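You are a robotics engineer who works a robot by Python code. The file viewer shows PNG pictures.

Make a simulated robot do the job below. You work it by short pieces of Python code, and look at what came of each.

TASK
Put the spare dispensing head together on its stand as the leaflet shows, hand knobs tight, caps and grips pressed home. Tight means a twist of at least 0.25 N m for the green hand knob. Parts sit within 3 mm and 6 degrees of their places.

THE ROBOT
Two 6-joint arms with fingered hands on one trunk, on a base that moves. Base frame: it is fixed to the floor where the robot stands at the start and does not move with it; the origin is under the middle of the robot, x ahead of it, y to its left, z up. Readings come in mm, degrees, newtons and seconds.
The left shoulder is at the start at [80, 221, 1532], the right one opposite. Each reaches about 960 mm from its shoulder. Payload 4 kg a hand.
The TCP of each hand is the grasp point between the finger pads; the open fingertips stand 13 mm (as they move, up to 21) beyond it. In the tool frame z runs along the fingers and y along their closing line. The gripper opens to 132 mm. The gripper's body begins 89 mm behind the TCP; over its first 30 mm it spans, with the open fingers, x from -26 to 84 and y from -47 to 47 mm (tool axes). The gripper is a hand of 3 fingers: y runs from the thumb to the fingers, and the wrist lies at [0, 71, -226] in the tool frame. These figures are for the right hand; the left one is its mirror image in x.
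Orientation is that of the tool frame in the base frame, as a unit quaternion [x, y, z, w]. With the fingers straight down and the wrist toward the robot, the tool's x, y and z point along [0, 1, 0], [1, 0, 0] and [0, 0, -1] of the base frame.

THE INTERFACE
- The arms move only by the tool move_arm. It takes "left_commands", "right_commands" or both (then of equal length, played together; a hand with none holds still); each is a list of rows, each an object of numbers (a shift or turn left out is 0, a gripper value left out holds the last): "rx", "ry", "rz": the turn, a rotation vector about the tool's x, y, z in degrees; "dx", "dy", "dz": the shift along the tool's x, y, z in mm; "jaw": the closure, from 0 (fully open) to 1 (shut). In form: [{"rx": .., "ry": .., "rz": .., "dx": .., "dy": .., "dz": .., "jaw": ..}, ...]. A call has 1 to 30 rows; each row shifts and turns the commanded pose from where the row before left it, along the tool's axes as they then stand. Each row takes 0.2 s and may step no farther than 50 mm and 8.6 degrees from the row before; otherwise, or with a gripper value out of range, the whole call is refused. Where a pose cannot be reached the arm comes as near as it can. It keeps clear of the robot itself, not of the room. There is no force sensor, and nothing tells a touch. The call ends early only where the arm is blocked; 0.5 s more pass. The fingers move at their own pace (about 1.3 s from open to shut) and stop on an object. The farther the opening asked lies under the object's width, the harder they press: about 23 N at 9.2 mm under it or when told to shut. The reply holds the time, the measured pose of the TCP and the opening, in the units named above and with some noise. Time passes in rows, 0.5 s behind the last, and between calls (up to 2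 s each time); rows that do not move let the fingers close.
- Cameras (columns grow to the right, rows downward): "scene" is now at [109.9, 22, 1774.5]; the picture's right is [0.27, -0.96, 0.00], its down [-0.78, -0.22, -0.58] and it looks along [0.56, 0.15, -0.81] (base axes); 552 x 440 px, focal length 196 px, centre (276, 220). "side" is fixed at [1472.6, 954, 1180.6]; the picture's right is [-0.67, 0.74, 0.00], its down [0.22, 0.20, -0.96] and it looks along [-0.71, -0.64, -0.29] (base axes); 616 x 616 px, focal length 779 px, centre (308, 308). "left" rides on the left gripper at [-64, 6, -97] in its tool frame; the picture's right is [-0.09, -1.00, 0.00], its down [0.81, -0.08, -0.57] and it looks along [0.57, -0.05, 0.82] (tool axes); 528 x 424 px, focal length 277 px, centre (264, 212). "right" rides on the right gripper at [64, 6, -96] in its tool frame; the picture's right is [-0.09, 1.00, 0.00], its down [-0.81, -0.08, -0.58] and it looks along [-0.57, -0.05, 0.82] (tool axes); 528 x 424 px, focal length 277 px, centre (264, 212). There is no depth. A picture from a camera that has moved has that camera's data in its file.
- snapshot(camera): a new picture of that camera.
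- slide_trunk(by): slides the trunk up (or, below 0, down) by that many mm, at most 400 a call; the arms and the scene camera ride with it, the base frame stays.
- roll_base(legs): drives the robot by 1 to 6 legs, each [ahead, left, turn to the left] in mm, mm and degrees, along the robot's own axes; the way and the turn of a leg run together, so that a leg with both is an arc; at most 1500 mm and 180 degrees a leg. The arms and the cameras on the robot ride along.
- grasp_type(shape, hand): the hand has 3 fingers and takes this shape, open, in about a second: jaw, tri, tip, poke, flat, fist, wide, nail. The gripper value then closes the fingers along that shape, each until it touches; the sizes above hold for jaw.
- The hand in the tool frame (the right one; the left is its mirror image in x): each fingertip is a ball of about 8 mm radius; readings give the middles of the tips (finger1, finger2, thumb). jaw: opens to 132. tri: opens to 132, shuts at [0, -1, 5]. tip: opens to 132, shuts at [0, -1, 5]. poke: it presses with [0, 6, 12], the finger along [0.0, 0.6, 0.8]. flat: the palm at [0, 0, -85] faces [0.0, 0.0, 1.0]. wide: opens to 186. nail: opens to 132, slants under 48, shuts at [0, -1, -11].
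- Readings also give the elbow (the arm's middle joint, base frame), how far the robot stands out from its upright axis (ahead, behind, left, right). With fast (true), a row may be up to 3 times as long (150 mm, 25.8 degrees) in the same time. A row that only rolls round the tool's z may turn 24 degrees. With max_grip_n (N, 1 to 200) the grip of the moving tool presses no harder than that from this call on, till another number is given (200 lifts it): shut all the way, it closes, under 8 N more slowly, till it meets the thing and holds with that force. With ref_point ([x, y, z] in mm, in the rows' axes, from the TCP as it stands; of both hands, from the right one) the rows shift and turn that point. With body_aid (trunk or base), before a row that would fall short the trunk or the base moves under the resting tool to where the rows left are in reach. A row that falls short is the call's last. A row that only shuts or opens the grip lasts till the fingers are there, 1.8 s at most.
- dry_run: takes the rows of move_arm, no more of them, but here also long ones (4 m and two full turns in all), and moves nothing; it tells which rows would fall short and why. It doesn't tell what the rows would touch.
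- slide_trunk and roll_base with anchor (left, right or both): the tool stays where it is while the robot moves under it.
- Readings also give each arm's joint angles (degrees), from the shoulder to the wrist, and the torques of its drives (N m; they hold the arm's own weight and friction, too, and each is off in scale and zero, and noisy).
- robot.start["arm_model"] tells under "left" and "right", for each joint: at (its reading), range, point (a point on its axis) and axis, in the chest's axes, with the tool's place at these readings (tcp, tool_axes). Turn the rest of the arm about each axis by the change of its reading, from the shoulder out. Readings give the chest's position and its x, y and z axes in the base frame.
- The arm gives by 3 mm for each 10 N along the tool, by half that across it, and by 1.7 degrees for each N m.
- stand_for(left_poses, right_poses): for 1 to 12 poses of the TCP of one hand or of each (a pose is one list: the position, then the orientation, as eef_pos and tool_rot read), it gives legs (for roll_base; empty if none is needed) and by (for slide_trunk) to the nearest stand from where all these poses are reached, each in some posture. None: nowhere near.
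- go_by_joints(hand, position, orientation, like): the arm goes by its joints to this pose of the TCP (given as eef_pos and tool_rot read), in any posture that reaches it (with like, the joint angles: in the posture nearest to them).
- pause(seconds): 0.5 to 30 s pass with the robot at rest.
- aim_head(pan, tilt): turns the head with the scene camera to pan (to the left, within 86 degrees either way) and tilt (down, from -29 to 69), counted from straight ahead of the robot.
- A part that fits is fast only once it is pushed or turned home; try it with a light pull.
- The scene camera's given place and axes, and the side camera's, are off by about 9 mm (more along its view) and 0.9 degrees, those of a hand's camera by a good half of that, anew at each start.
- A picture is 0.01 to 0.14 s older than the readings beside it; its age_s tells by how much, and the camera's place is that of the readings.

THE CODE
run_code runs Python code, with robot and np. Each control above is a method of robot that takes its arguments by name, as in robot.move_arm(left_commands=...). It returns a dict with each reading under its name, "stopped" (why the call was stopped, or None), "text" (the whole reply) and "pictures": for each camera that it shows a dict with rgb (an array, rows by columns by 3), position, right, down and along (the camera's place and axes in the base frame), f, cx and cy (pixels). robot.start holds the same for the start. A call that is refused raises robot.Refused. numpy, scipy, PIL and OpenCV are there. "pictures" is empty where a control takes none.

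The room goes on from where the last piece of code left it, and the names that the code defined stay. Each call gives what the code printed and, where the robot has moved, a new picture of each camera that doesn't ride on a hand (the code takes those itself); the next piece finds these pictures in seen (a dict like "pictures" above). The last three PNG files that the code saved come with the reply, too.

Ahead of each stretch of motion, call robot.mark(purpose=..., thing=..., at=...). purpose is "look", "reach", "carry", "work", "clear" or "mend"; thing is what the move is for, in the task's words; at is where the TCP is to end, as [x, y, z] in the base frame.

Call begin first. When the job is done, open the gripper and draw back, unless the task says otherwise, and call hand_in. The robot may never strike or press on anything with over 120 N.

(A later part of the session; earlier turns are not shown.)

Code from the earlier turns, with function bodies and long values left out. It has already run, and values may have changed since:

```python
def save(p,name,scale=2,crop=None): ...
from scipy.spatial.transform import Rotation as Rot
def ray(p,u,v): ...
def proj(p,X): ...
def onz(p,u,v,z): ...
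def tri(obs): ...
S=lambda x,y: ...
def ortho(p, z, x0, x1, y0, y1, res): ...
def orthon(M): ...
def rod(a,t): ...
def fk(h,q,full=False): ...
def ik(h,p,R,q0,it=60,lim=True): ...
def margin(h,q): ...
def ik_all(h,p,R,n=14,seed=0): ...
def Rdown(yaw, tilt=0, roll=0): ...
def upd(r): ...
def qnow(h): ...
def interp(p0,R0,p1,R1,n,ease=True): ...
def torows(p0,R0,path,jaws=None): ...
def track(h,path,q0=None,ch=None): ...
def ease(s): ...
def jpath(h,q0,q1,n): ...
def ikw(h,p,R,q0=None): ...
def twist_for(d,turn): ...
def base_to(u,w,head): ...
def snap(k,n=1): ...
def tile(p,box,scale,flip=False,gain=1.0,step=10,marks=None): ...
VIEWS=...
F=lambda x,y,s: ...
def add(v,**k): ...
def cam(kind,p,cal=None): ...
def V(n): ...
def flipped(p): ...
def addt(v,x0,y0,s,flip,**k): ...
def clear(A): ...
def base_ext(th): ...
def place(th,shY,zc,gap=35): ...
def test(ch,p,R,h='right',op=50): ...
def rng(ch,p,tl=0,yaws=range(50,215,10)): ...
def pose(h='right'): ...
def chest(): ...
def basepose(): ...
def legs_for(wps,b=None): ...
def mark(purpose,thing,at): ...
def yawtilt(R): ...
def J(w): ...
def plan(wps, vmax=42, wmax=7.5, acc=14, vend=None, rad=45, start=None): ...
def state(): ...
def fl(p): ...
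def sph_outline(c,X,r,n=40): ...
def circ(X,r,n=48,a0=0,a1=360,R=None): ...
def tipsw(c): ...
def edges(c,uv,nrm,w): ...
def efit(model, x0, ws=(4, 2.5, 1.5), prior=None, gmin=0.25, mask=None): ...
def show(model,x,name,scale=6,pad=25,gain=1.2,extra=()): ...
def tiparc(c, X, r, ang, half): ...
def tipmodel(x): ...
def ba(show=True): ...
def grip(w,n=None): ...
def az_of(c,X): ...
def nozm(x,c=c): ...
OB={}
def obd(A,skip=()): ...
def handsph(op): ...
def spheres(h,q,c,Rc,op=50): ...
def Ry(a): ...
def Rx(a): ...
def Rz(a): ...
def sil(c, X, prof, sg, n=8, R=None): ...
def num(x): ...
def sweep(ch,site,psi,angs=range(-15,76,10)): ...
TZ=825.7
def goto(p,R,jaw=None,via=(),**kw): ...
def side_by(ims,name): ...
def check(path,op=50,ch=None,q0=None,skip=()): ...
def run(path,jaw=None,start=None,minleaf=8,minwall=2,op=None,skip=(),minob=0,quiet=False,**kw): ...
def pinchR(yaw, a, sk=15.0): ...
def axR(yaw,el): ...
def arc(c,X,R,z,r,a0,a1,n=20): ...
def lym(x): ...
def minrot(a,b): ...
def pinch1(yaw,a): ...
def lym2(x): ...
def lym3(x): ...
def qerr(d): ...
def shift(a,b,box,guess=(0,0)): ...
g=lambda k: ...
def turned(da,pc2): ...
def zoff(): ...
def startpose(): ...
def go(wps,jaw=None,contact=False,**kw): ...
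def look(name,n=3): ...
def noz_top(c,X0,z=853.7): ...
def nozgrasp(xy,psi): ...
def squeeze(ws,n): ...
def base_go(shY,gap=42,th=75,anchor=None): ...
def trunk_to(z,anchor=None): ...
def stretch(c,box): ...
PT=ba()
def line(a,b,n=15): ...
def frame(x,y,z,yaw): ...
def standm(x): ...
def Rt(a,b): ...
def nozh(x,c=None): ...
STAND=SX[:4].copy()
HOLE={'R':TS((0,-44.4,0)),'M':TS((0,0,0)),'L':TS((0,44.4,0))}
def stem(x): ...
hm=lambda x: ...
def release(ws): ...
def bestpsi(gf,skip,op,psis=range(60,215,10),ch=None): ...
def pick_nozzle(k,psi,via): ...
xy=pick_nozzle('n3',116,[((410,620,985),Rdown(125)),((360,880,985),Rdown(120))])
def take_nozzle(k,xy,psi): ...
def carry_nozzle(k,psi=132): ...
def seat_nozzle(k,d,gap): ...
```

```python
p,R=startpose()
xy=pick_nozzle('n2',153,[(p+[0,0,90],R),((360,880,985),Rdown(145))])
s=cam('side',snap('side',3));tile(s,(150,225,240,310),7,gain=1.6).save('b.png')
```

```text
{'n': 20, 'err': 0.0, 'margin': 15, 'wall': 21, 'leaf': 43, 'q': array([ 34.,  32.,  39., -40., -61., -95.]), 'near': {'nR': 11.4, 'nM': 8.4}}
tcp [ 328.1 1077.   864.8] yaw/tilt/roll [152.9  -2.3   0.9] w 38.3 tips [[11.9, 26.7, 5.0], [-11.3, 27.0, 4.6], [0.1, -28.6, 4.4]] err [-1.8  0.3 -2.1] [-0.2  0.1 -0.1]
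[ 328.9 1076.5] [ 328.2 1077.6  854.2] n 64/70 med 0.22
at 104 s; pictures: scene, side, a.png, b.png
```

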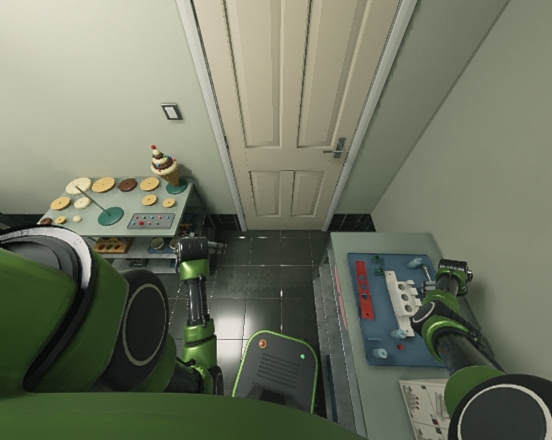

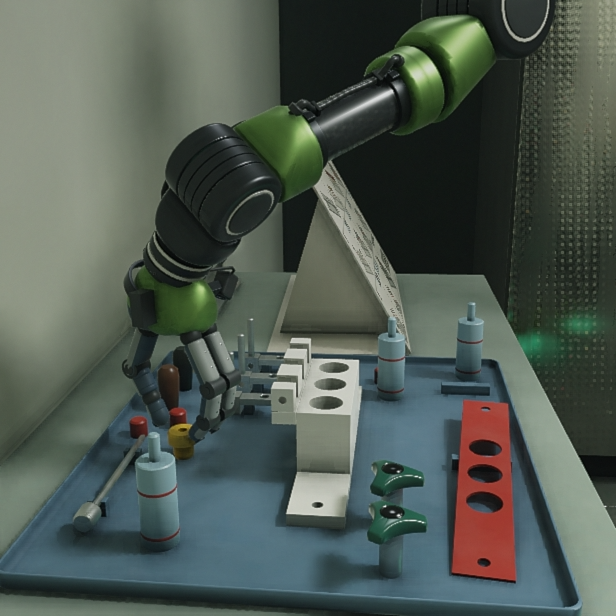

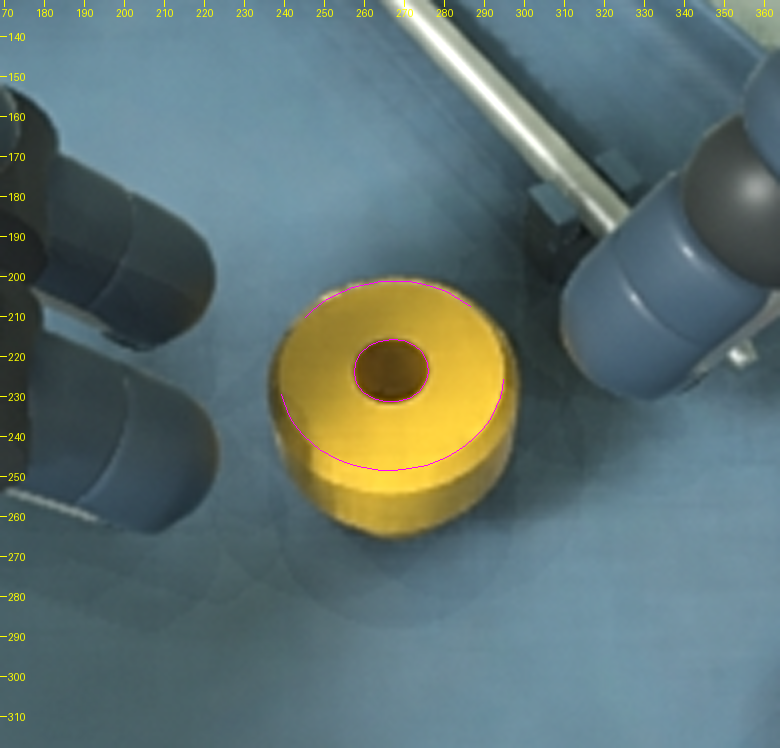

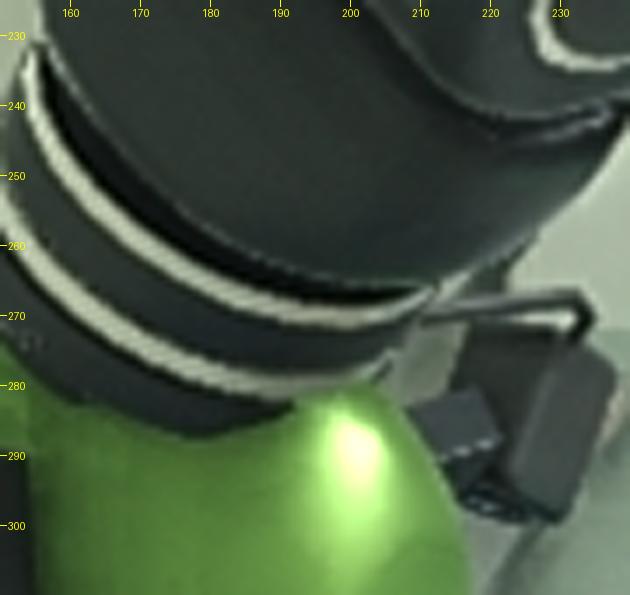

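```python
take_nozzle('n2',xy,153)
```

```text
tcp [ 329.6 1075.1  849.7] yaw/tilt/roll [153.2  -2.2   1.4] w 31.5 tips [[12.1, 24.6, 5.6], [-12.3, 25.0, 6.0], [-0.5, -24.8, 4.3]] err [-0.9 -0.6 -1.2] [ 0.3 -0.   0.2]
grip: tcp [ 329.6 1075.2  849.6] yaw/tilt/roll [153.2  -2.3   1.3] w 26.6 tips [[12.2, 19.0, 4.4], [-12.0, 20.2, 5.9], [-0.3, -19.7, 3.6]]
[ 329.  1076.9  854.7    0.6   -0.9] n 117/122 med 0.16 in tool [-1.2  1.5 -4.5]
at 107 s; pictures: scene, side, a.png
```

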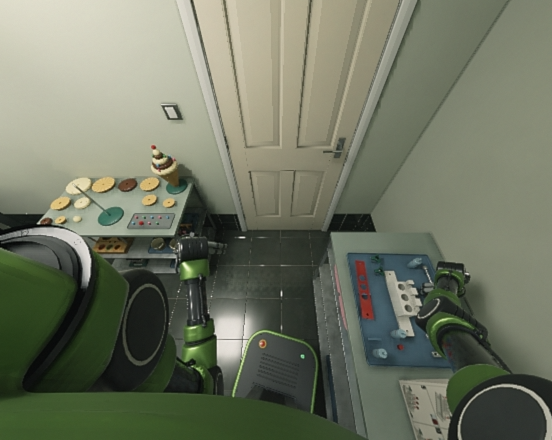

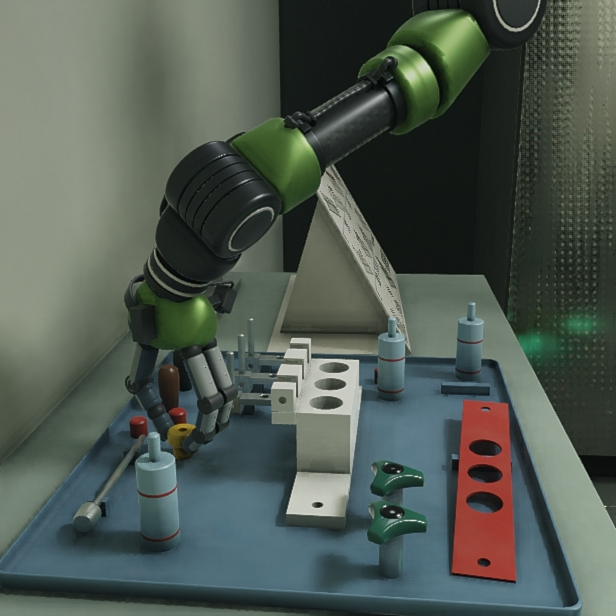

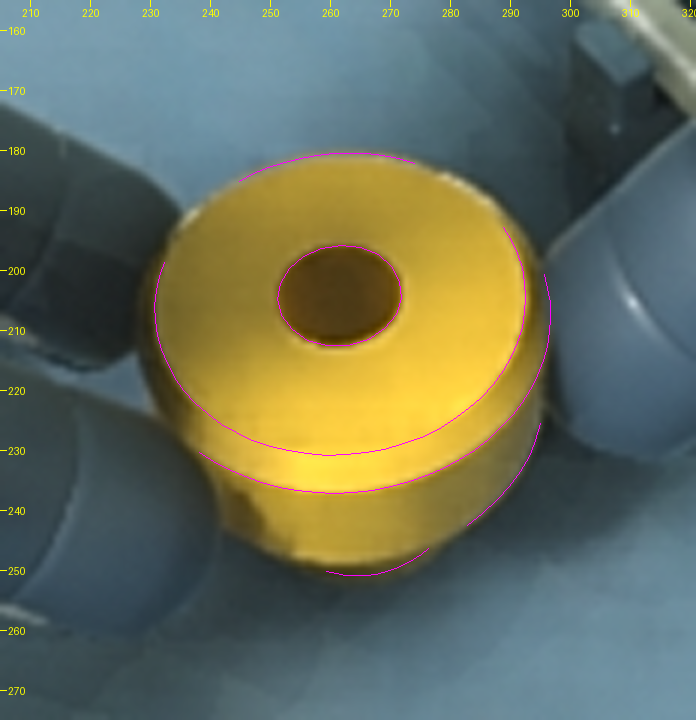

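```python
carry_nozzle('L')
```

```text
{'n': 19, 'err': 0.0, 'margin': 20, 'wall': 22, 'leaf': 44, 'q': array([  87.,   28.,   54.,  -26.,  -53., -134.]), 'near': {}}
tcp [434.  596.3 915.4] yaw/tilt/roll [131.9  -1.4   2. ] w 26.6 tips [[12.2, 19.0, 4.4], [-12.0, 20.2, 5.9], [-0.3, -19.7, 3.6]] err [2.  0.6 1.1] [ 0.1 -0.2 -0.1]
held [433.9 597.7 919.    0.1   0.5] n 115/122 med 0.10 in tool [-0.9  1.4 -3.9]
stand [430.3 550.3] n 61/90 med 0.17
hand cam: move by [-2.  -3.1] gap 14.597771168204076
side cam: move X by -1.5282599672959236 gap 15.333614609542678 n 26/26 med 0.21
at 112 s; pictures: scene, side, a.png
```

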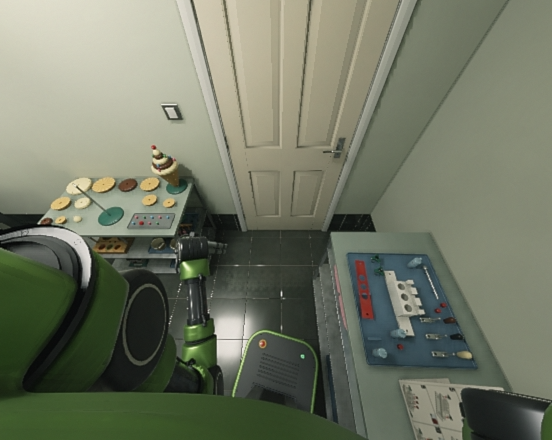

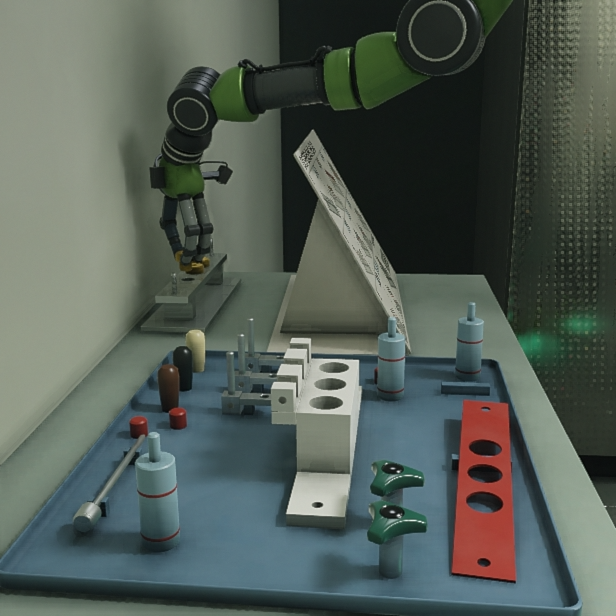

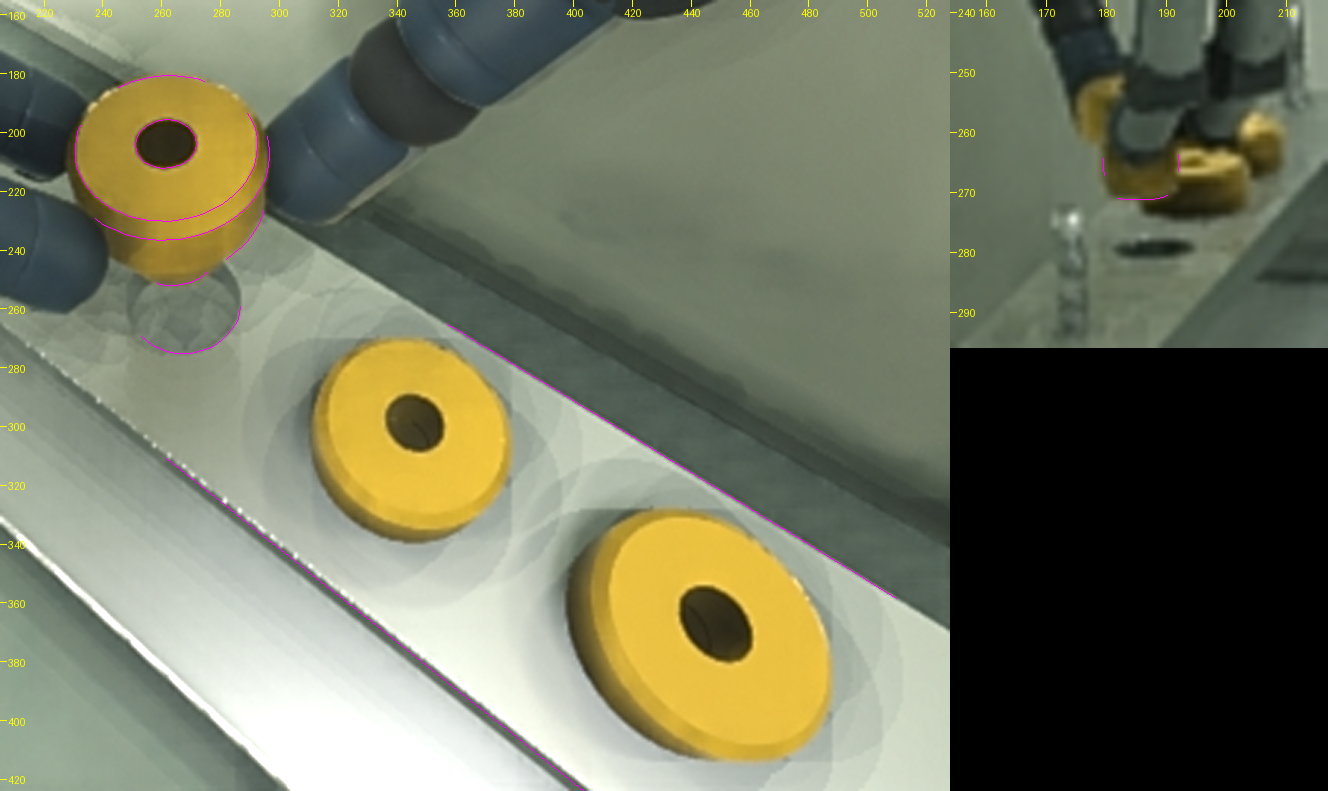

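```python
if seat_nozzle('L',[-1.7,-3.0],14.2):
    mark('clear','yellow nozzle',HOLE['L']+[0,0,60]);release((27,30,34));OB['nL']=[('c',*HOLE['L'][:2],15,870,888.5)]
    p,R=startpose();go([(p+[0,0,70],R)],J(40),vmax=30,quiet=True)
    c=look('hL3');s=cam('side',snap('side',3));save(c['rgb'][::-1,::-1],'b.png',2.5);tile(s,(150,225,240,310),7,gain=1.6).save('c.png')
```

```text
Traceback (most recent call last):
  File "code70", line 2, in <module>
    if seat_nozzle('L',[-1.7,-3.0],14.2):
       ~~~~~~~~~~~^^^^^^^^^^^^^^^^^^^^^^
  File "code66", line 4, in seat_nozzle
    go([(p+d+[0,0,-gap+5],R),(p+d+[0,0,-gap-10.8],R)],vmax=6,rad=4,quiet=True)
    ~~^^^^^^^^^^^^^^^^^^^^^^^^^^^^^^^^^^^^^^^^^^^^^^^^^^^^^^^^^^^^^^^^^^^^^^^^
  File "code53", line 11, in go
    r=run(path,jaw,start=st,**kw);z=path[-1][0][2]
  File "code36", line 12, in run
    assert c['err']<1.5 and c['leaf']>=minleaf and c['wall']>=minwall and all(v>=minob for v in c['near'].values()),c
           ^^^^^^^^^^^^^^^^^^^^^^^^^^^^^^^^^^^^^^^^^^^^^^^^^^^^^^^^^^^^^^^^^^^^^^^^^^^^^^^^^^^^^^^^^^^^^^^^^^^^^^^^
AssertionError: {'n': 5, 'err': 0.0, 'margin': 20, 'wall': 22, 'leaf': 31, 'q': array([  87.,   29.,   48.,  -28.,  -48., -131.]), 'near': {'stand': -0.8, 'nM': 5.2}}
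at 112 s; pictures: none, as the robot has not moved
```

```python
OB['stand']=[('b',429.1,552.4,24.2,140,-1.64,820,876.4),('c',432.6,674.5,4,870,906.4),('c',425.6,430.3,4,870,906.4)]
if seat_nozzle('L',[-1.7,-3.0],12.5):
    mark('clear','yellow nozzle',HOLE['L']+[0,0,60]);release((27,30,34));OB['nL']=[('c',*HOLE['L'][:2],15,870,888.5)]
    p,R=startpose();go([(p+[0,0,70],R)],J(40),vmax=30,quiet=True)
    c=look('hL3');s=cam('side',snap('side',3));save(c['rgb'][::-1,::-1],'b.png',2.5);tile(s,(150,225,240,310),7,gain=1.6).save('c.png')
```

```text
tcp [431.9 594.7 893.1] yaw/tilt/roll [131.8  -1.4   2. ] w 26.5 tips [[12.2, 19.0, 4.4], [-12.0, 20.2, 5.9], [-0.3, -19.7, 3.6]] err [-0.4  1.5  1.7] [-0.   0.  -0.1]
shift in hand px [0.1 0.1] 0.9978964920299214
open: tcp [431.8 594.7 893. ] yaw/tilt/roll [131.8  -1.4   2. ] w 34.9 tips [[12.2, 24.4, 4.7], [-12.0, 25.2, 4.5], [0.6, -26.4, 3.8]]
tcp [430.3 594.6 961. ] yaw/tilt/roll [131.8  -1.3   2. ] w 40.5 tips [[11.8, 27.0, 5.2], [-12.1, 27.2, 4.8], [0.2, -28.9, 4.3]] err [-1.5 -0.1 -1. ] [ 0.  -0.2 -0. ]
at 116 s; pictures: scene, side, a.png, b.png, c.png
```

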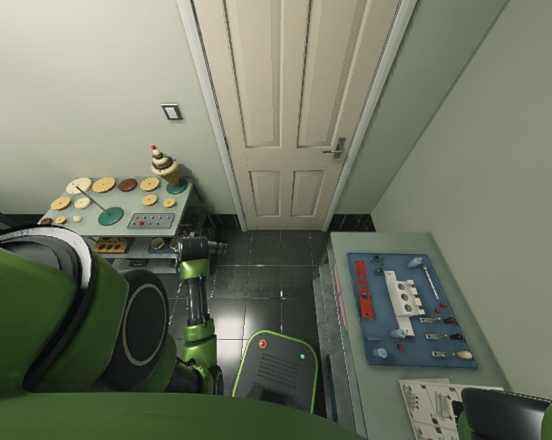

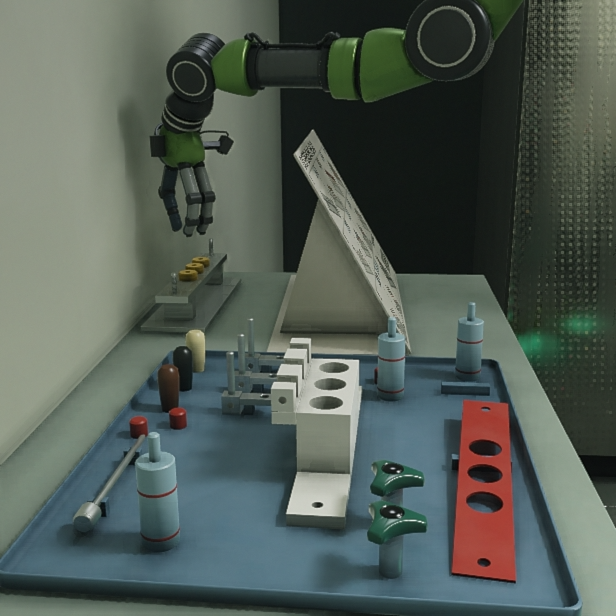

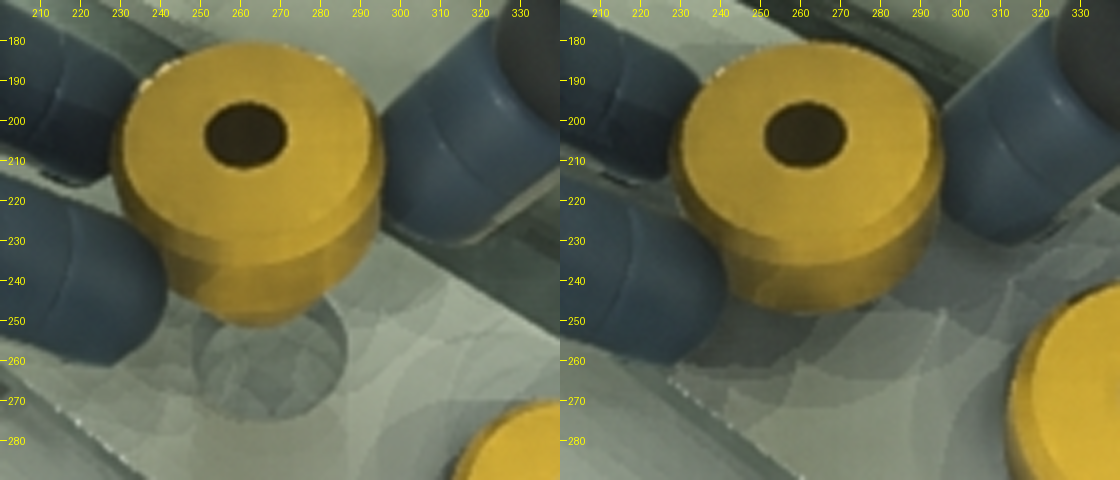

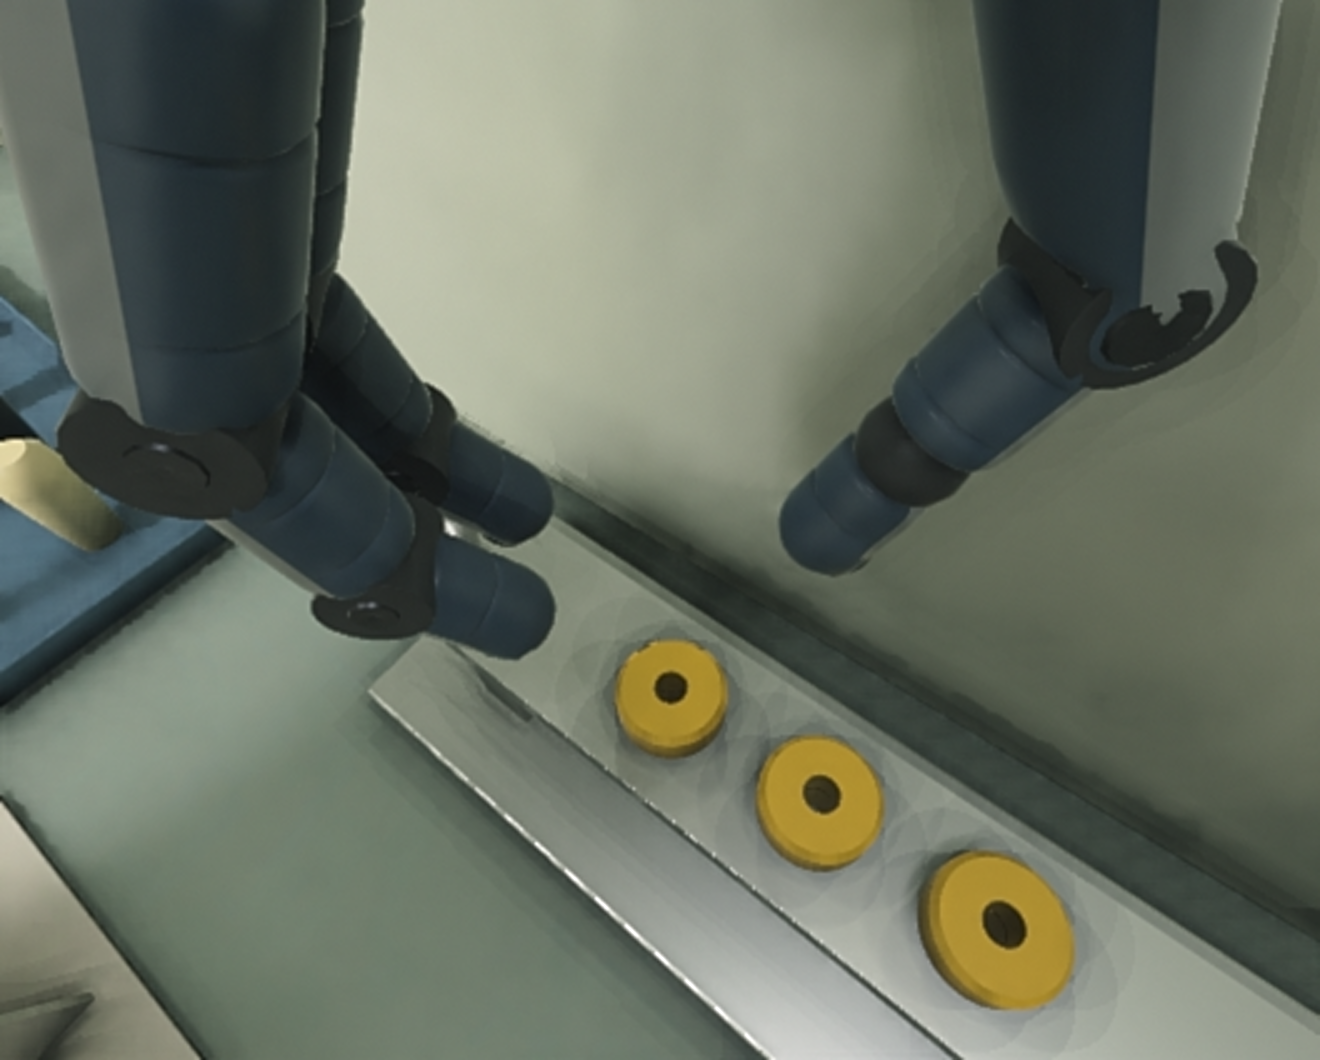

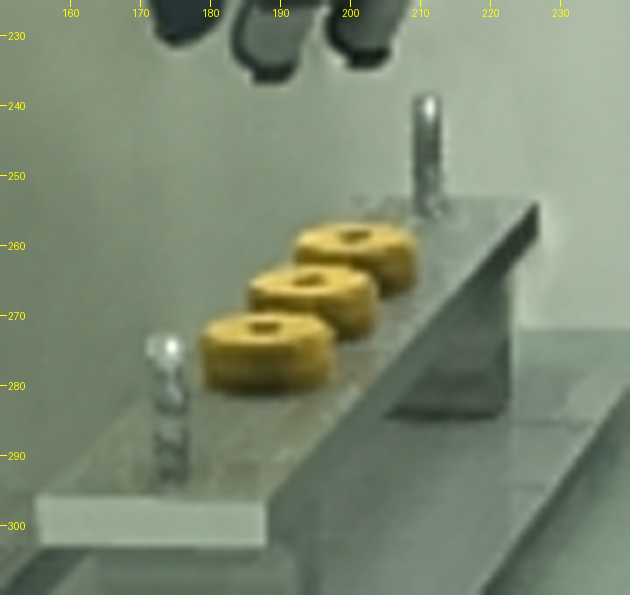

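```python
cS=V('S');cD=V('Dl')
print('rail',tri([(cD,*F(643,1008,2.5)),(cS,452,454.3)]),onz(cS,452,459,835.7),onz(cS,511.5,462,835.7))
print('front rim',[onz(cS,u,v,835) for u,v in[(498,363),(578,597),(540,485)]])
print({k:PT[k] for k in PT if k.startswith('gk')})
for zc in(1545,1565,1585):
  for shY in(330,380,430,480):
    for gap in(42,70):
        ch=place(75,shY,zc,gap);s=''
        for p_ in[(429.5,565,883),(429.5,565,925),(400,800,1000),(462,770,965),(462,630,965)]:
            t=test(ch,p_,Rdown(178.4)@Rx(-1.5),op=48);s+='     --      |' if t is None else ' m%2d e%3d l%3d|'%(t[1],t[0][2],t[2][1])
        print(zc,shY,gap,s)
```

```text
rail (array([  73.5, 1087.4,  841.1]), [0.5, 0.5]) [  72.8 1086.8  835.7] [  18.9 1089.4  835.7]
front rim [array([ -9.3, 828.9, 835. ]), array([   6.9, 1281.6,  835. ]), array([   1.2, 1129.1,  835. ])]
{'gkL': array([  64.3, 1238.6,  830.1]), 'gkLB': array([  89. , 1250.4,  828.5]), 'gkLF': array([  44.1, 1257.3,  828.9]), 'gkR': array([ 30.4, 997.9, 847.8]), 'gkRB': array([ 50.3, 978. , 848.8]), 'gkRF': array([  5. , 984. , 848.1])}
1545 330 42  m30 e 32 l 28| m28 e 48 l 49|     --      |     --      | m27 e 29 l107|
1545 330 70      --      | m30 e 36 l 58|     --      |     --      |     --      |
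1545 380 42  m26 e 43 l 20| m21 e 56 l 44| m28 e 30 l 88|     --      | m27 e 44 l 90|
1545 380 70  m25 e 27 l 31| m22 e 46 l 50|     --      |     --      | m25 e 27 l107|
1545 430 42  m17 e 50 l 14| m14 e 61 l 40| m39 e 49 l 88|     --      | m20 e 53 l 79|
1545 430 70  m18 e 38 l 22| m14 e 52 l 46| m35 e 37 l 88|     --      | m21 e 41 l 95|
1545 480 42  m 9 e 54 l 11| m 7 e 64 l 38| m33 e 60 l 88| m33 e 35 l103| m14 e 59 l 73|
1545 480 70  m 9 e 43 l 18| m 7 e 56 l 43| m33 e 52 l 88|     --      | m14 e 48 l 87|
1565 330 42      --      | m31 e 42 l 57|     --      |     --      |     --      |
1565 330 70      --      | m22 e 24 l 66|     --      |     --      |     --      |
1565 380 42  m29 e 35 l 29| m23 e 50 l 50| m10 e 12 l 88|     --      | m30 e 38 l103|
1565 380 70      --      | m24 e 39 l 58|     --      |     --      |     --      |
1565 430 42  m19 e 43 l 22| m15 e 56 l 46| m41 e 44 l 88|     --      | m22 e 48 l 92|
1565 430 70  m23 e 26 l 34| m16 e 46 l 53| m27 e 29 l 88|     --      | m24 e 34 l104|
1565 480 42  m10 e 48 l 18| m 7 e 60 l 44| m34 e 56 l 88| m22 e 24 l114| m15 e 54 l 85|
1565 480 70  m11 e 35 l 27| m 8 e 50 l 49| m35 e 47 l 88|     --      | m15 e 43 l 97|
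1585 330 42      --      | m31 e 33 l 64|     --      |     --      |     --      |
1585 330 70      --      |     --      |     --      |     --      |     --      |
1585 380 42  m17 e 19 l 42| m25 e 44 l 58|     --      |     --      | m26 e 28 l113|
1585 380 70      --      | m27 e 29 l 65|     --      |     --      |     --      |
1585 430 42  m23 e 34 l 32| m17 e 50 l 53| m36 e 38 l 88|     --      | m24 e 41 l102|
1585 430 70      --      | m18 e 39 l 59|     --      |     --      | m19 e 21 l116|
1585 480 42  m12 e 40 l 27| m 8 e 54 l 50| m36 e 52 l 88|     --      | m16 e 49 l 96|
1585 480 70  m17 e 19 l 40| m 9 e 44 l 57| m37 e 41 l 88|     --      | m18 e 35 l105|
at 116 s; pictures: none, as the robot has not moved
```

```python
OB['rim']=[('b',210,1287,208,2,-1.9,820,835),('b',198,818,208,2,-1.9,820,835),('b',404,1050,2,235,-1.9,820,835),('b',-1,1060,2,235,-1.9,820,835)]
OB['rails']=[('b',42,905,28,4,-2,TZ,836),('b',46,1088,28,4,-2,TZ,836)]
GK=np.array([47.3,1118.3,839.0])
Rg=Rdown(172)@Ry(4.2)@Rx(-1.3)
mark('reach','gasket',GK+[0,0,3])
go([((405,850,1000),Rdown(150)),((170,1070,990),Rdown(170)),(GK+[0,0,75],Rg),(GK+[0,0,40],Rg)],J(54),rad=90,vend=12)
c=look('gk1',5);save(c['rgb'][::-1,::-1],'a.png',2.5)
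```

```text
{'n': 21, 'err': 0.0, 'margin': 21, 'wall': 24, 'leaf': 67, 'q': array([  2.,   5.,  80., -39., -84., -97.]), 'near': {}}
tcp [  46.3 1116.1  877.3] yaw/tilt/roll [171.8  -2.   -4. ] w 54.1 tips [[11.7, 34.2, 4.9], [-12.4, 35.0, 4.6], [0.0, -35.6, 4.2]] err [-1.  -2.2 -1.7] [-0.   0.1 -0.1]
at 121 s; pictures: scene, side, a.png
```

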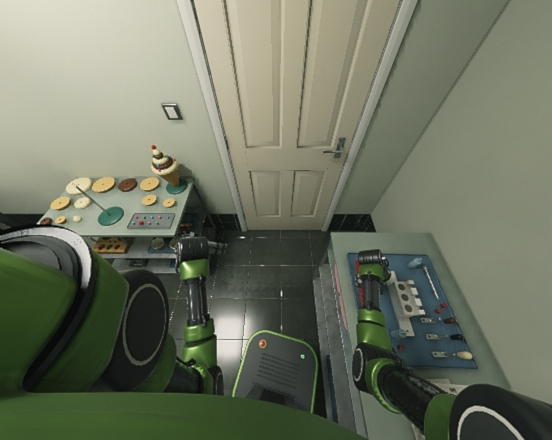

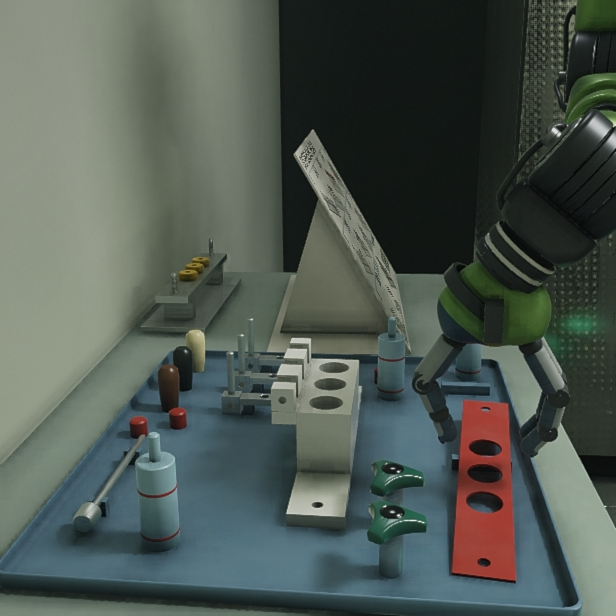

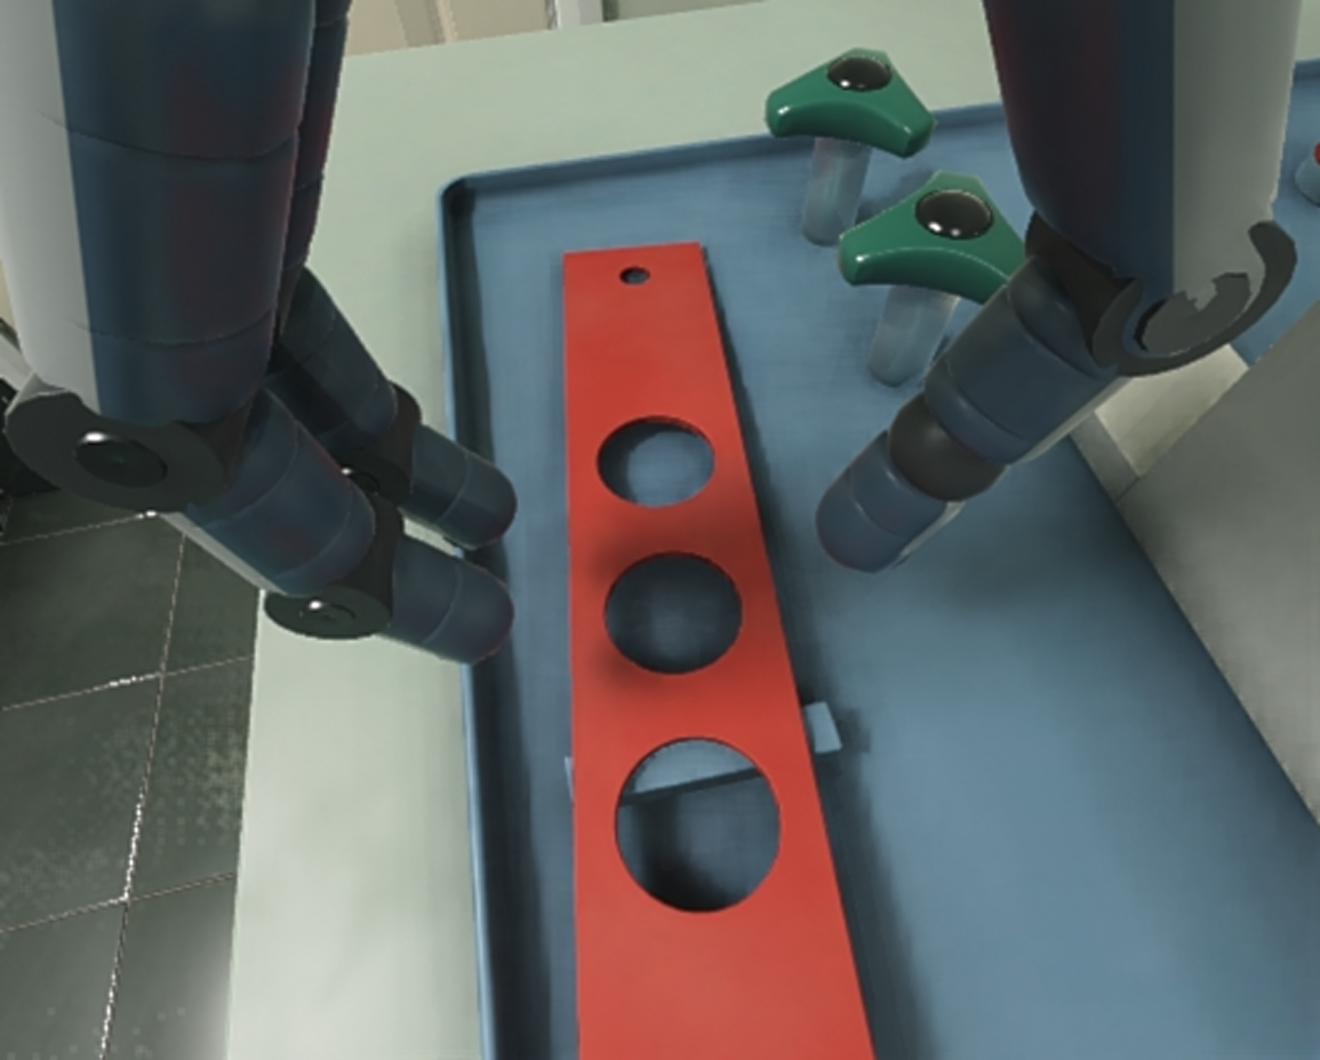

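```python
def pose6(x):
    R=Rz(x[3])@Rx(x[4])@Ry(x[5]);o=np.array(x[:3]);return lambda P:np.asarray(P,float)@R.T+o
c=V('gk1');s=cam('side',snap('side',3))
def gkm(x):
    T=pose6(x);hl,hw,pitch,br,so,sr=x[6:]
    M=[]
    for k,y0 in((c,-68),(s,-hl+3)):
        M+=[(k,T(line((g_*hw,y0,0),(g_*hw,hl-3,0),40))) for g_ in(-1,1)]+[(k,T(circ((0,j*pitch,0),br,30))) for j in(-1,0,1)]+[(k,T(circ((0,so,0),sr,16))),(k,T(line((-hw+2,hl,0),(hw-2,hl,0))))]
    M+=[(s,T(circ((0,-so,0),sr,16))),(s,T(line((-hw+2,-hl,0),(hw-2,-hl,0))))]
    return M
x=efit(gkm,[*GK,-8,-4.2,0,137,23,44.4,15.5,122,4.5],ws=(4,2.5,1.5));print(x.round(2).tolist(),efit.info);GX=x.copy();show(gkm,x,'a.png',scale=4,pad=10)
```

```text
[47.39, 1119.26, 839.59, -8.07, -3.9, -0.61, 138.58, 23.06, 44.36, 15.21, 122.66, 4.58] n 433/433 med 0.15
at 121 s; pictures: a.png
```

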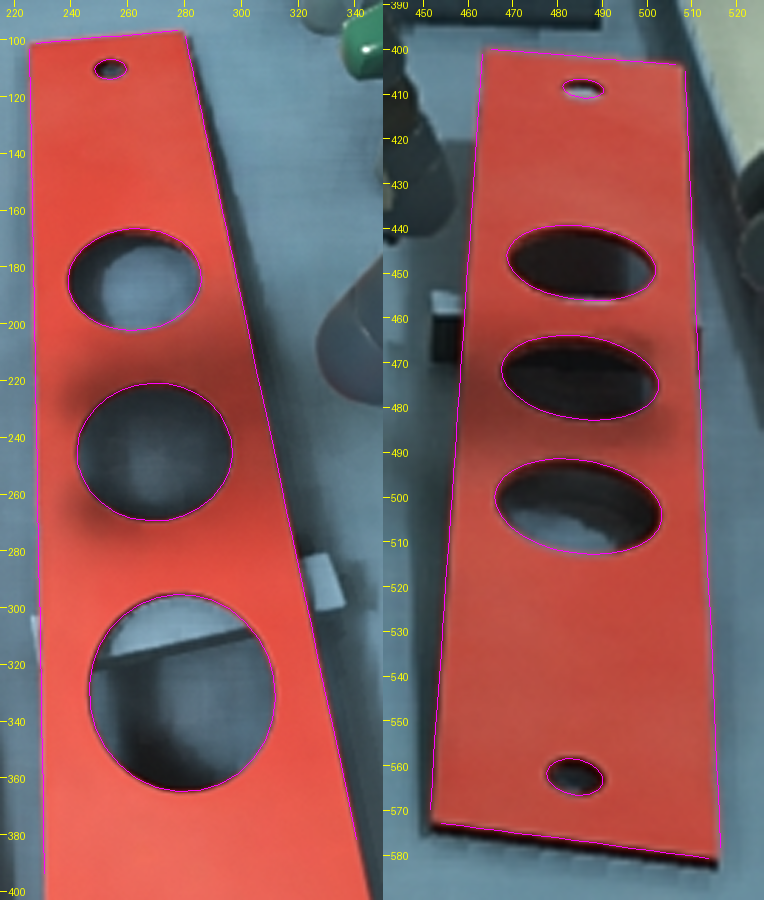

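```python
Rg=Rdown(171.93)@Ry(4.1)@Rx(-1.3)
tgt=np.array([47.4,1119.5,837.0])-Rg@np.array([0,0,4.4])
go([(tgt+[0,0,15],Rg),(tgt,Rg)],J(52),vmax=14,vend=6,rad=8,skip=('gask',),minob=-1)
s=cam('side',snap('side',3));I1=tile(s,(430,430,545,500),7,gain=1.4)
squeeze((48,46,44,42,41,41),6)
s=cam('side',snap('side',3));I2=tile(s,(430,430,545,500),7,gain=1.4);side_by([I1,I2],'a.png')
c=look('gk2');tile(fl(c),(170,130,370,300),5).save('b.png')
```

```text
{'n': 4, 'err': 0.0, 'margin': 33, 'wall': 395, 'leaf': 282, 'q': array([  2.,   7.,  72., -40., -78., -92.]), 'near': {'floor': 2.4, 'rim': 1.1}}
tcp [  46.6 1118.8  842.2] yaw/tilt/roll [171.8  -2.   -4. ] w 52.3 tips [[11.7, 34.2, 4.9], [-11.8, 34.3, 5.0], [0.9, -35.2, 4.3]] err [-0.9 -1.   0.8] [-0.1  0.1  0. ]
grip: tcp [  46.6 1119.   842.1] yaw/tilt/roll [171.8  -2.   -4. ] w 44.6 tips [[11.6, 30.0, 4.4], [-11.7, 30.7, 5.0], [0.0, -30.2, 3.2]]
at 124 s; pictures: scene, side, a.png, b.png
```

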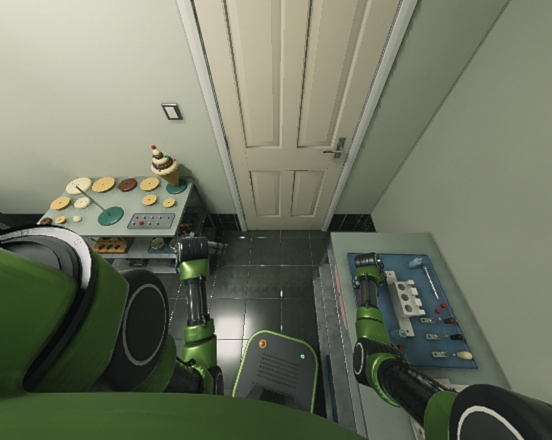

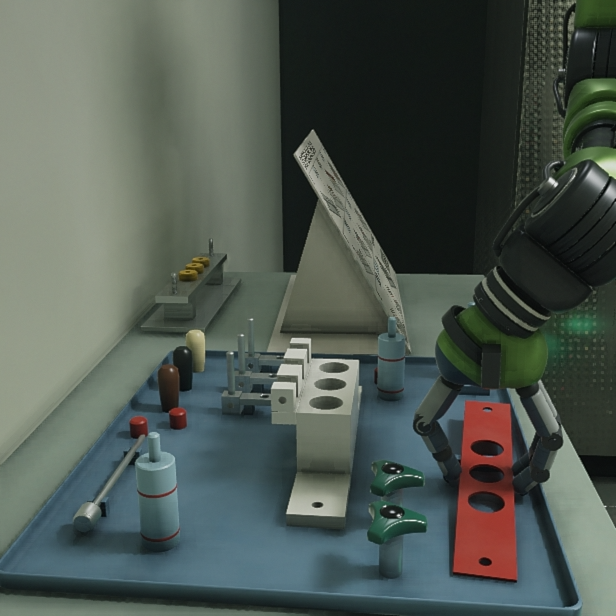

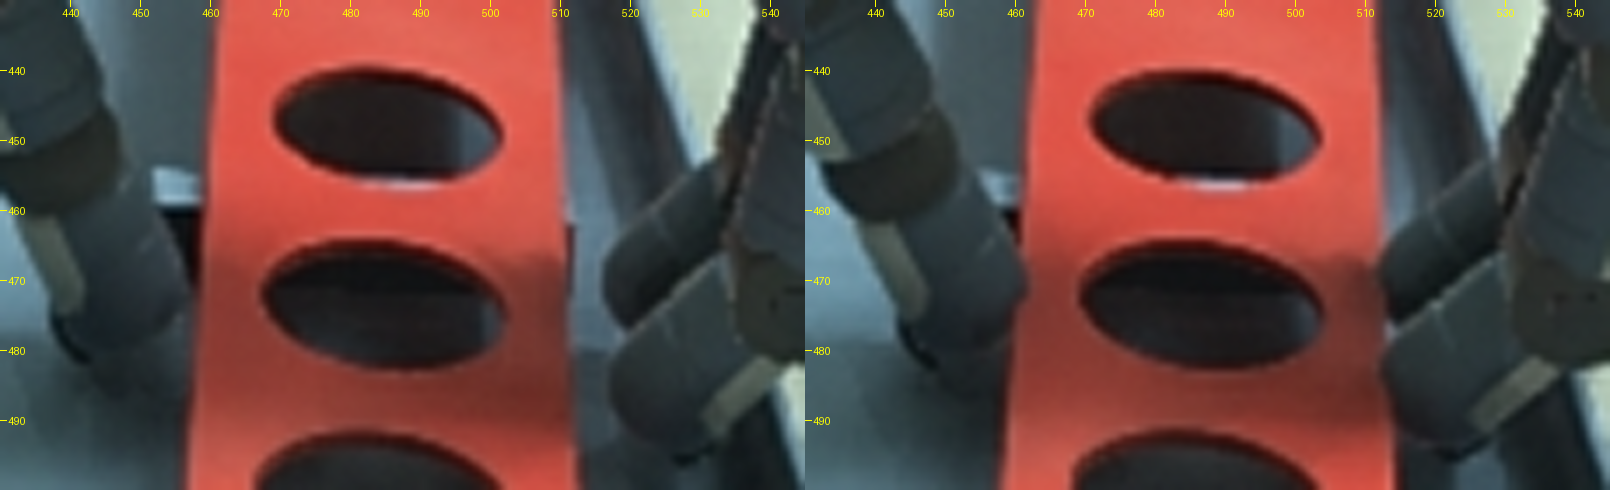

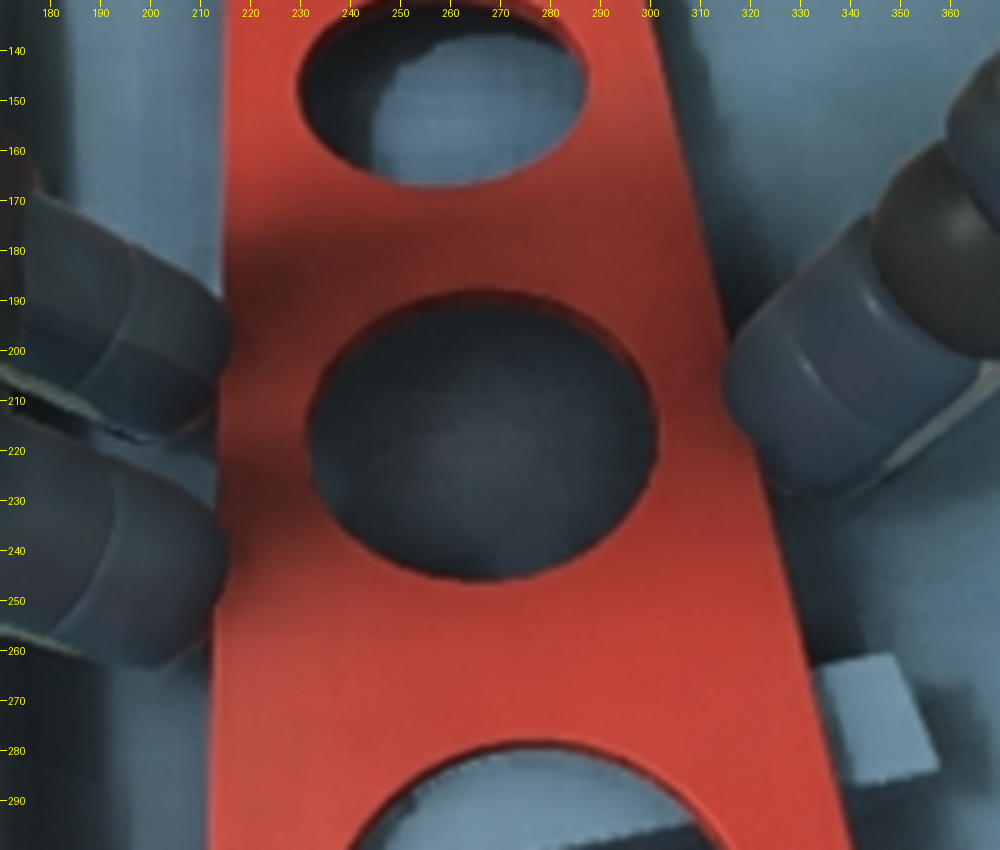

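```python
GD=(138.3,23.0,44.3,15.2,122.3,4.58)
def gkh(c,x0=None):
    p,R=c['tool'];hl,hw,pitch,br,so,sr=GD;B=np.array([[0,-1,0],[-1,0,0],[0,0,-1.]])   # gasket axes in the tool frame
    def TT(x):
        Rg=R@Rot.from_rotvec(np.radians(x[3:6])).as_matrix()@B;o=p+R@x[:3];return o,Rg
    def m(x):
        o,Rg=TT(x);T=lambda P:np.asarray(P,float)@Rg.T+o
        M=[(c,T(line((g_*hw,a,0),(g_*hw,b,0),25))) for g_ in(-1,1) for a,b in((-60,-25),(28,hl-3))]+[(c,T(circ((0,j*pitch,0),br,30))) for j in(-1,0,1)]+[(c,T(circ((0,so,0),sr,16))),(c,T(line((-hw+2,hl,0),(hw-2,hl,0))))]
        return M
    x=efit(m,np.array([0,0,3,1.3,0,0.]) if x0 is None else x0,ws=(5,2.5,1.5));return x,m,TT
x1,m,_=gkh(V('gk2'));print(x1.round(2).tolist(),efit.info)
mark('carry','gasket',(429,552,883))
p,R=startpose();go([(p+[0,0,20],R)],vmax=8,quiet=True,skip=('gask',),minob=-1)
c=look('gk3');x2,m,_=gkh(c,x1);print(x2.round(2).tolist(),efit.info);show(m,x2,'a.png',scale=3)
```

```text
[0.02, 1.86, 3.17, 1.99, -0.51, 0.33] n 221/221 med 0.15
tcp [  46.5 1117.4  862. ] yaw/tilt/roll [171.8  -2.   -3.9] w 44.6 tips [[11.6, 30.0, 4.4], [-11.7, 30.7, 5.0], [0.0, -30.2, 3.2]] err [-0.1 -1.6  0.3] [ 0.2  0.1 -0. ]
[-0.55, 0.4, 3.83, 2.57, -0.43, 0.41] n 221/221 med 0.23
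at 125 s; pictures: scene, side, a.png
```

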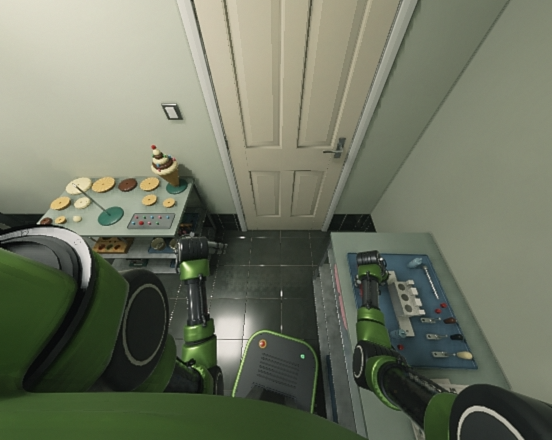

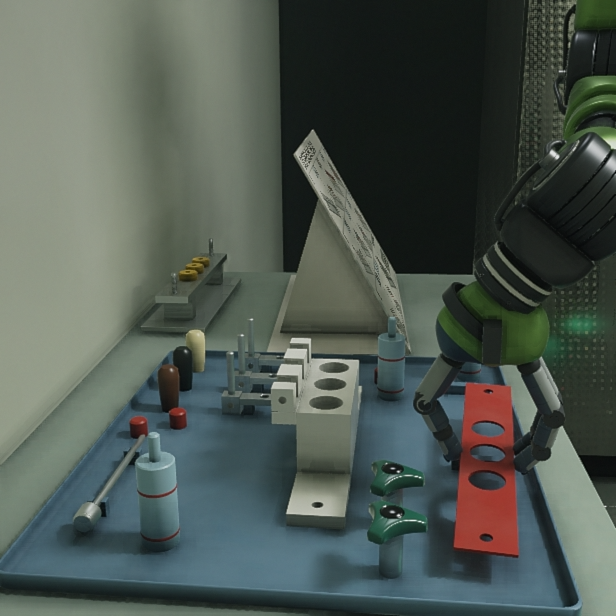

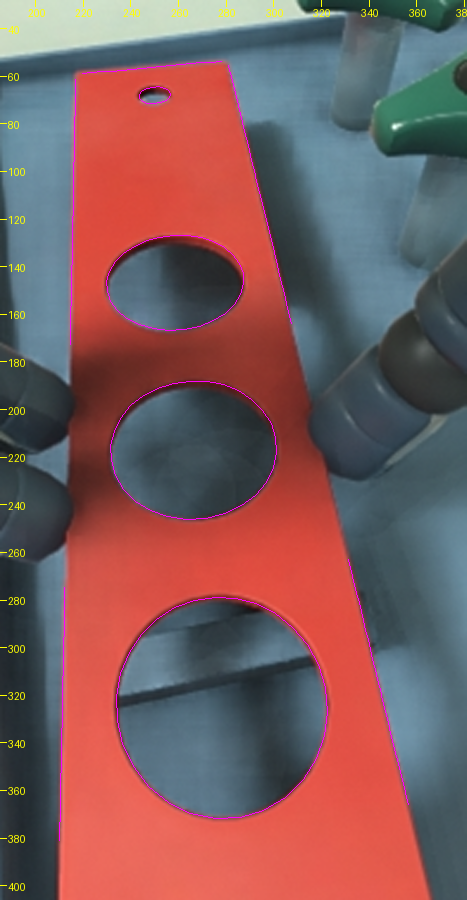

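```python
np.set_printoptions(precision=2)
for n,(k,p_) in VIEWS.items():
    if 'tool' in p_:
        c0=cam(k,p_,np.zeros(6));p,R=p_['tool'];Rc=R.T@np.stack([c0['right'],c0['down'],c0['along']],1)
        if n=='n1h':Rref=Rc
        print(n,R.T@(c0['position']-p),np.degrees(Rot.from_matrix(Rc@Rref.T).as_rotvec()))
np.set_printoptions(precision=1)
r=robot.snapshot(camera='right');print(r['text'],r['taken'])
```

```text
n1h [ 63.86   5.93 -96.92] [0. 0. 0.]
n1g [ 65.12   6.38 -98.13] [0.13 0.01 0.03]
n1c [ 65.21   6.35 -98.13] [ 0.13 -0.03  0.03]
n1l [ 65.64   7.48 -96.75] [ 0.42 -0.1   0.1 ]
tip0 [ 65.69   7.47 -96.7 ] [ 0.38 -0.11  0.11]
nuh [ 63.28   6.62 -96.17] [ 0.13 -0.1  -0.05]
nug [ 63.65   4.42 -95.83] [ 0.24 -0.03 -0.03]
nuc [ 63.79   4.45 -95.73] [ 0.21 -0.05 -0.05]
nul [ 65.2    4.6  -95.12] [ 0.14 -0.07  0.01]
lay1 [ 63.93   7.49 -95.74] [ 0.22 -0.02 -0.1 ]
lay2 [ 62.41   5.12 -95.39] [ 0.05 -0.03 -0.04]
lay3 [ 64.34   6.48 -97.39] [ 0.2  -0.   -0.02]
lay4 [ 63.85   7.44 -97.42] [ 0.31 -0.18  0.02]
lay5 [ 63.44   5.72 -96.6 ] [ 0.01 -0.08  0.01]
lay6 [ 64.85   6.26 -96.92] [ 0.14 -0.01  0.07]
lay7 [ 64.44   6.29 -96.36] [ 0.19 -0.04 -0.05]
lay8 [ 63.62   6.04 -96.55] [ 0.33  0.02 -0.05]
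lay9 [ 65.73   5.74 -96.44] [ 0.22 -0.08 -0.03]
n1r [ 64.14   7.05 -96.62] [ 0.29  0.   -0.11]
n1s [ 63.23   7.98 -96.39] [ 0.28  0.06 -0.1 ]
n1t [ 66.02   7.61 -97.42] [ 0.34  0.11 -0.14]
hR1 [ 64.16   7.05 -96.64] [ 0.2   0.03 -0.01]
hR2 [ 64.2    5.84 -96.77] [ 0.17 -0.14 -0.05]
hR3 [ 65.18   4.63 -95.55] [ 0.34 -0.05 -0.06]
n3h [ 63.73   6.63 -96.93] [ 0.15  0.02 -0.1 ]
n3s [ 64.54   6.62 -95.75] [ 0.17 -0.13  0.11]
hM [ 65.09   6.16 -97.12] [ 0.27 -0.04  0.02]
hM2 [ 65.76   4.73 -96.17] [ 0.24 -0.04 -0.15]
n2h [ 65.23   4.68 -96.73] [ 0.21 -0.18 -0.11]
n2s [ 63.68   5.46 -97.81] [ 0.32 -0.04 -0.13]
hL [ 64.07   5.   -96.75] [ 0.08 -0.19  0.01]
hL2 [ 65.74   4.38 -94.78] [ 0.25 -0.25 -0.  ]
hL3 [ 64.33   4.36 -95.61] [ 0.24 -0.08  0.  ]
gk1 [ 63.23   6.45 -98.15] [ 0.16 -0.16 -0.07]
gk2 [ 63.46   7.54 -96.  ] [ 0.2  -0.13 -0.02]
gk3 [ 62.5    6.24 -95.63] [0.26 0.07 0.05]
taken
at 125 s; pictures: none, as the robot has not moved
```

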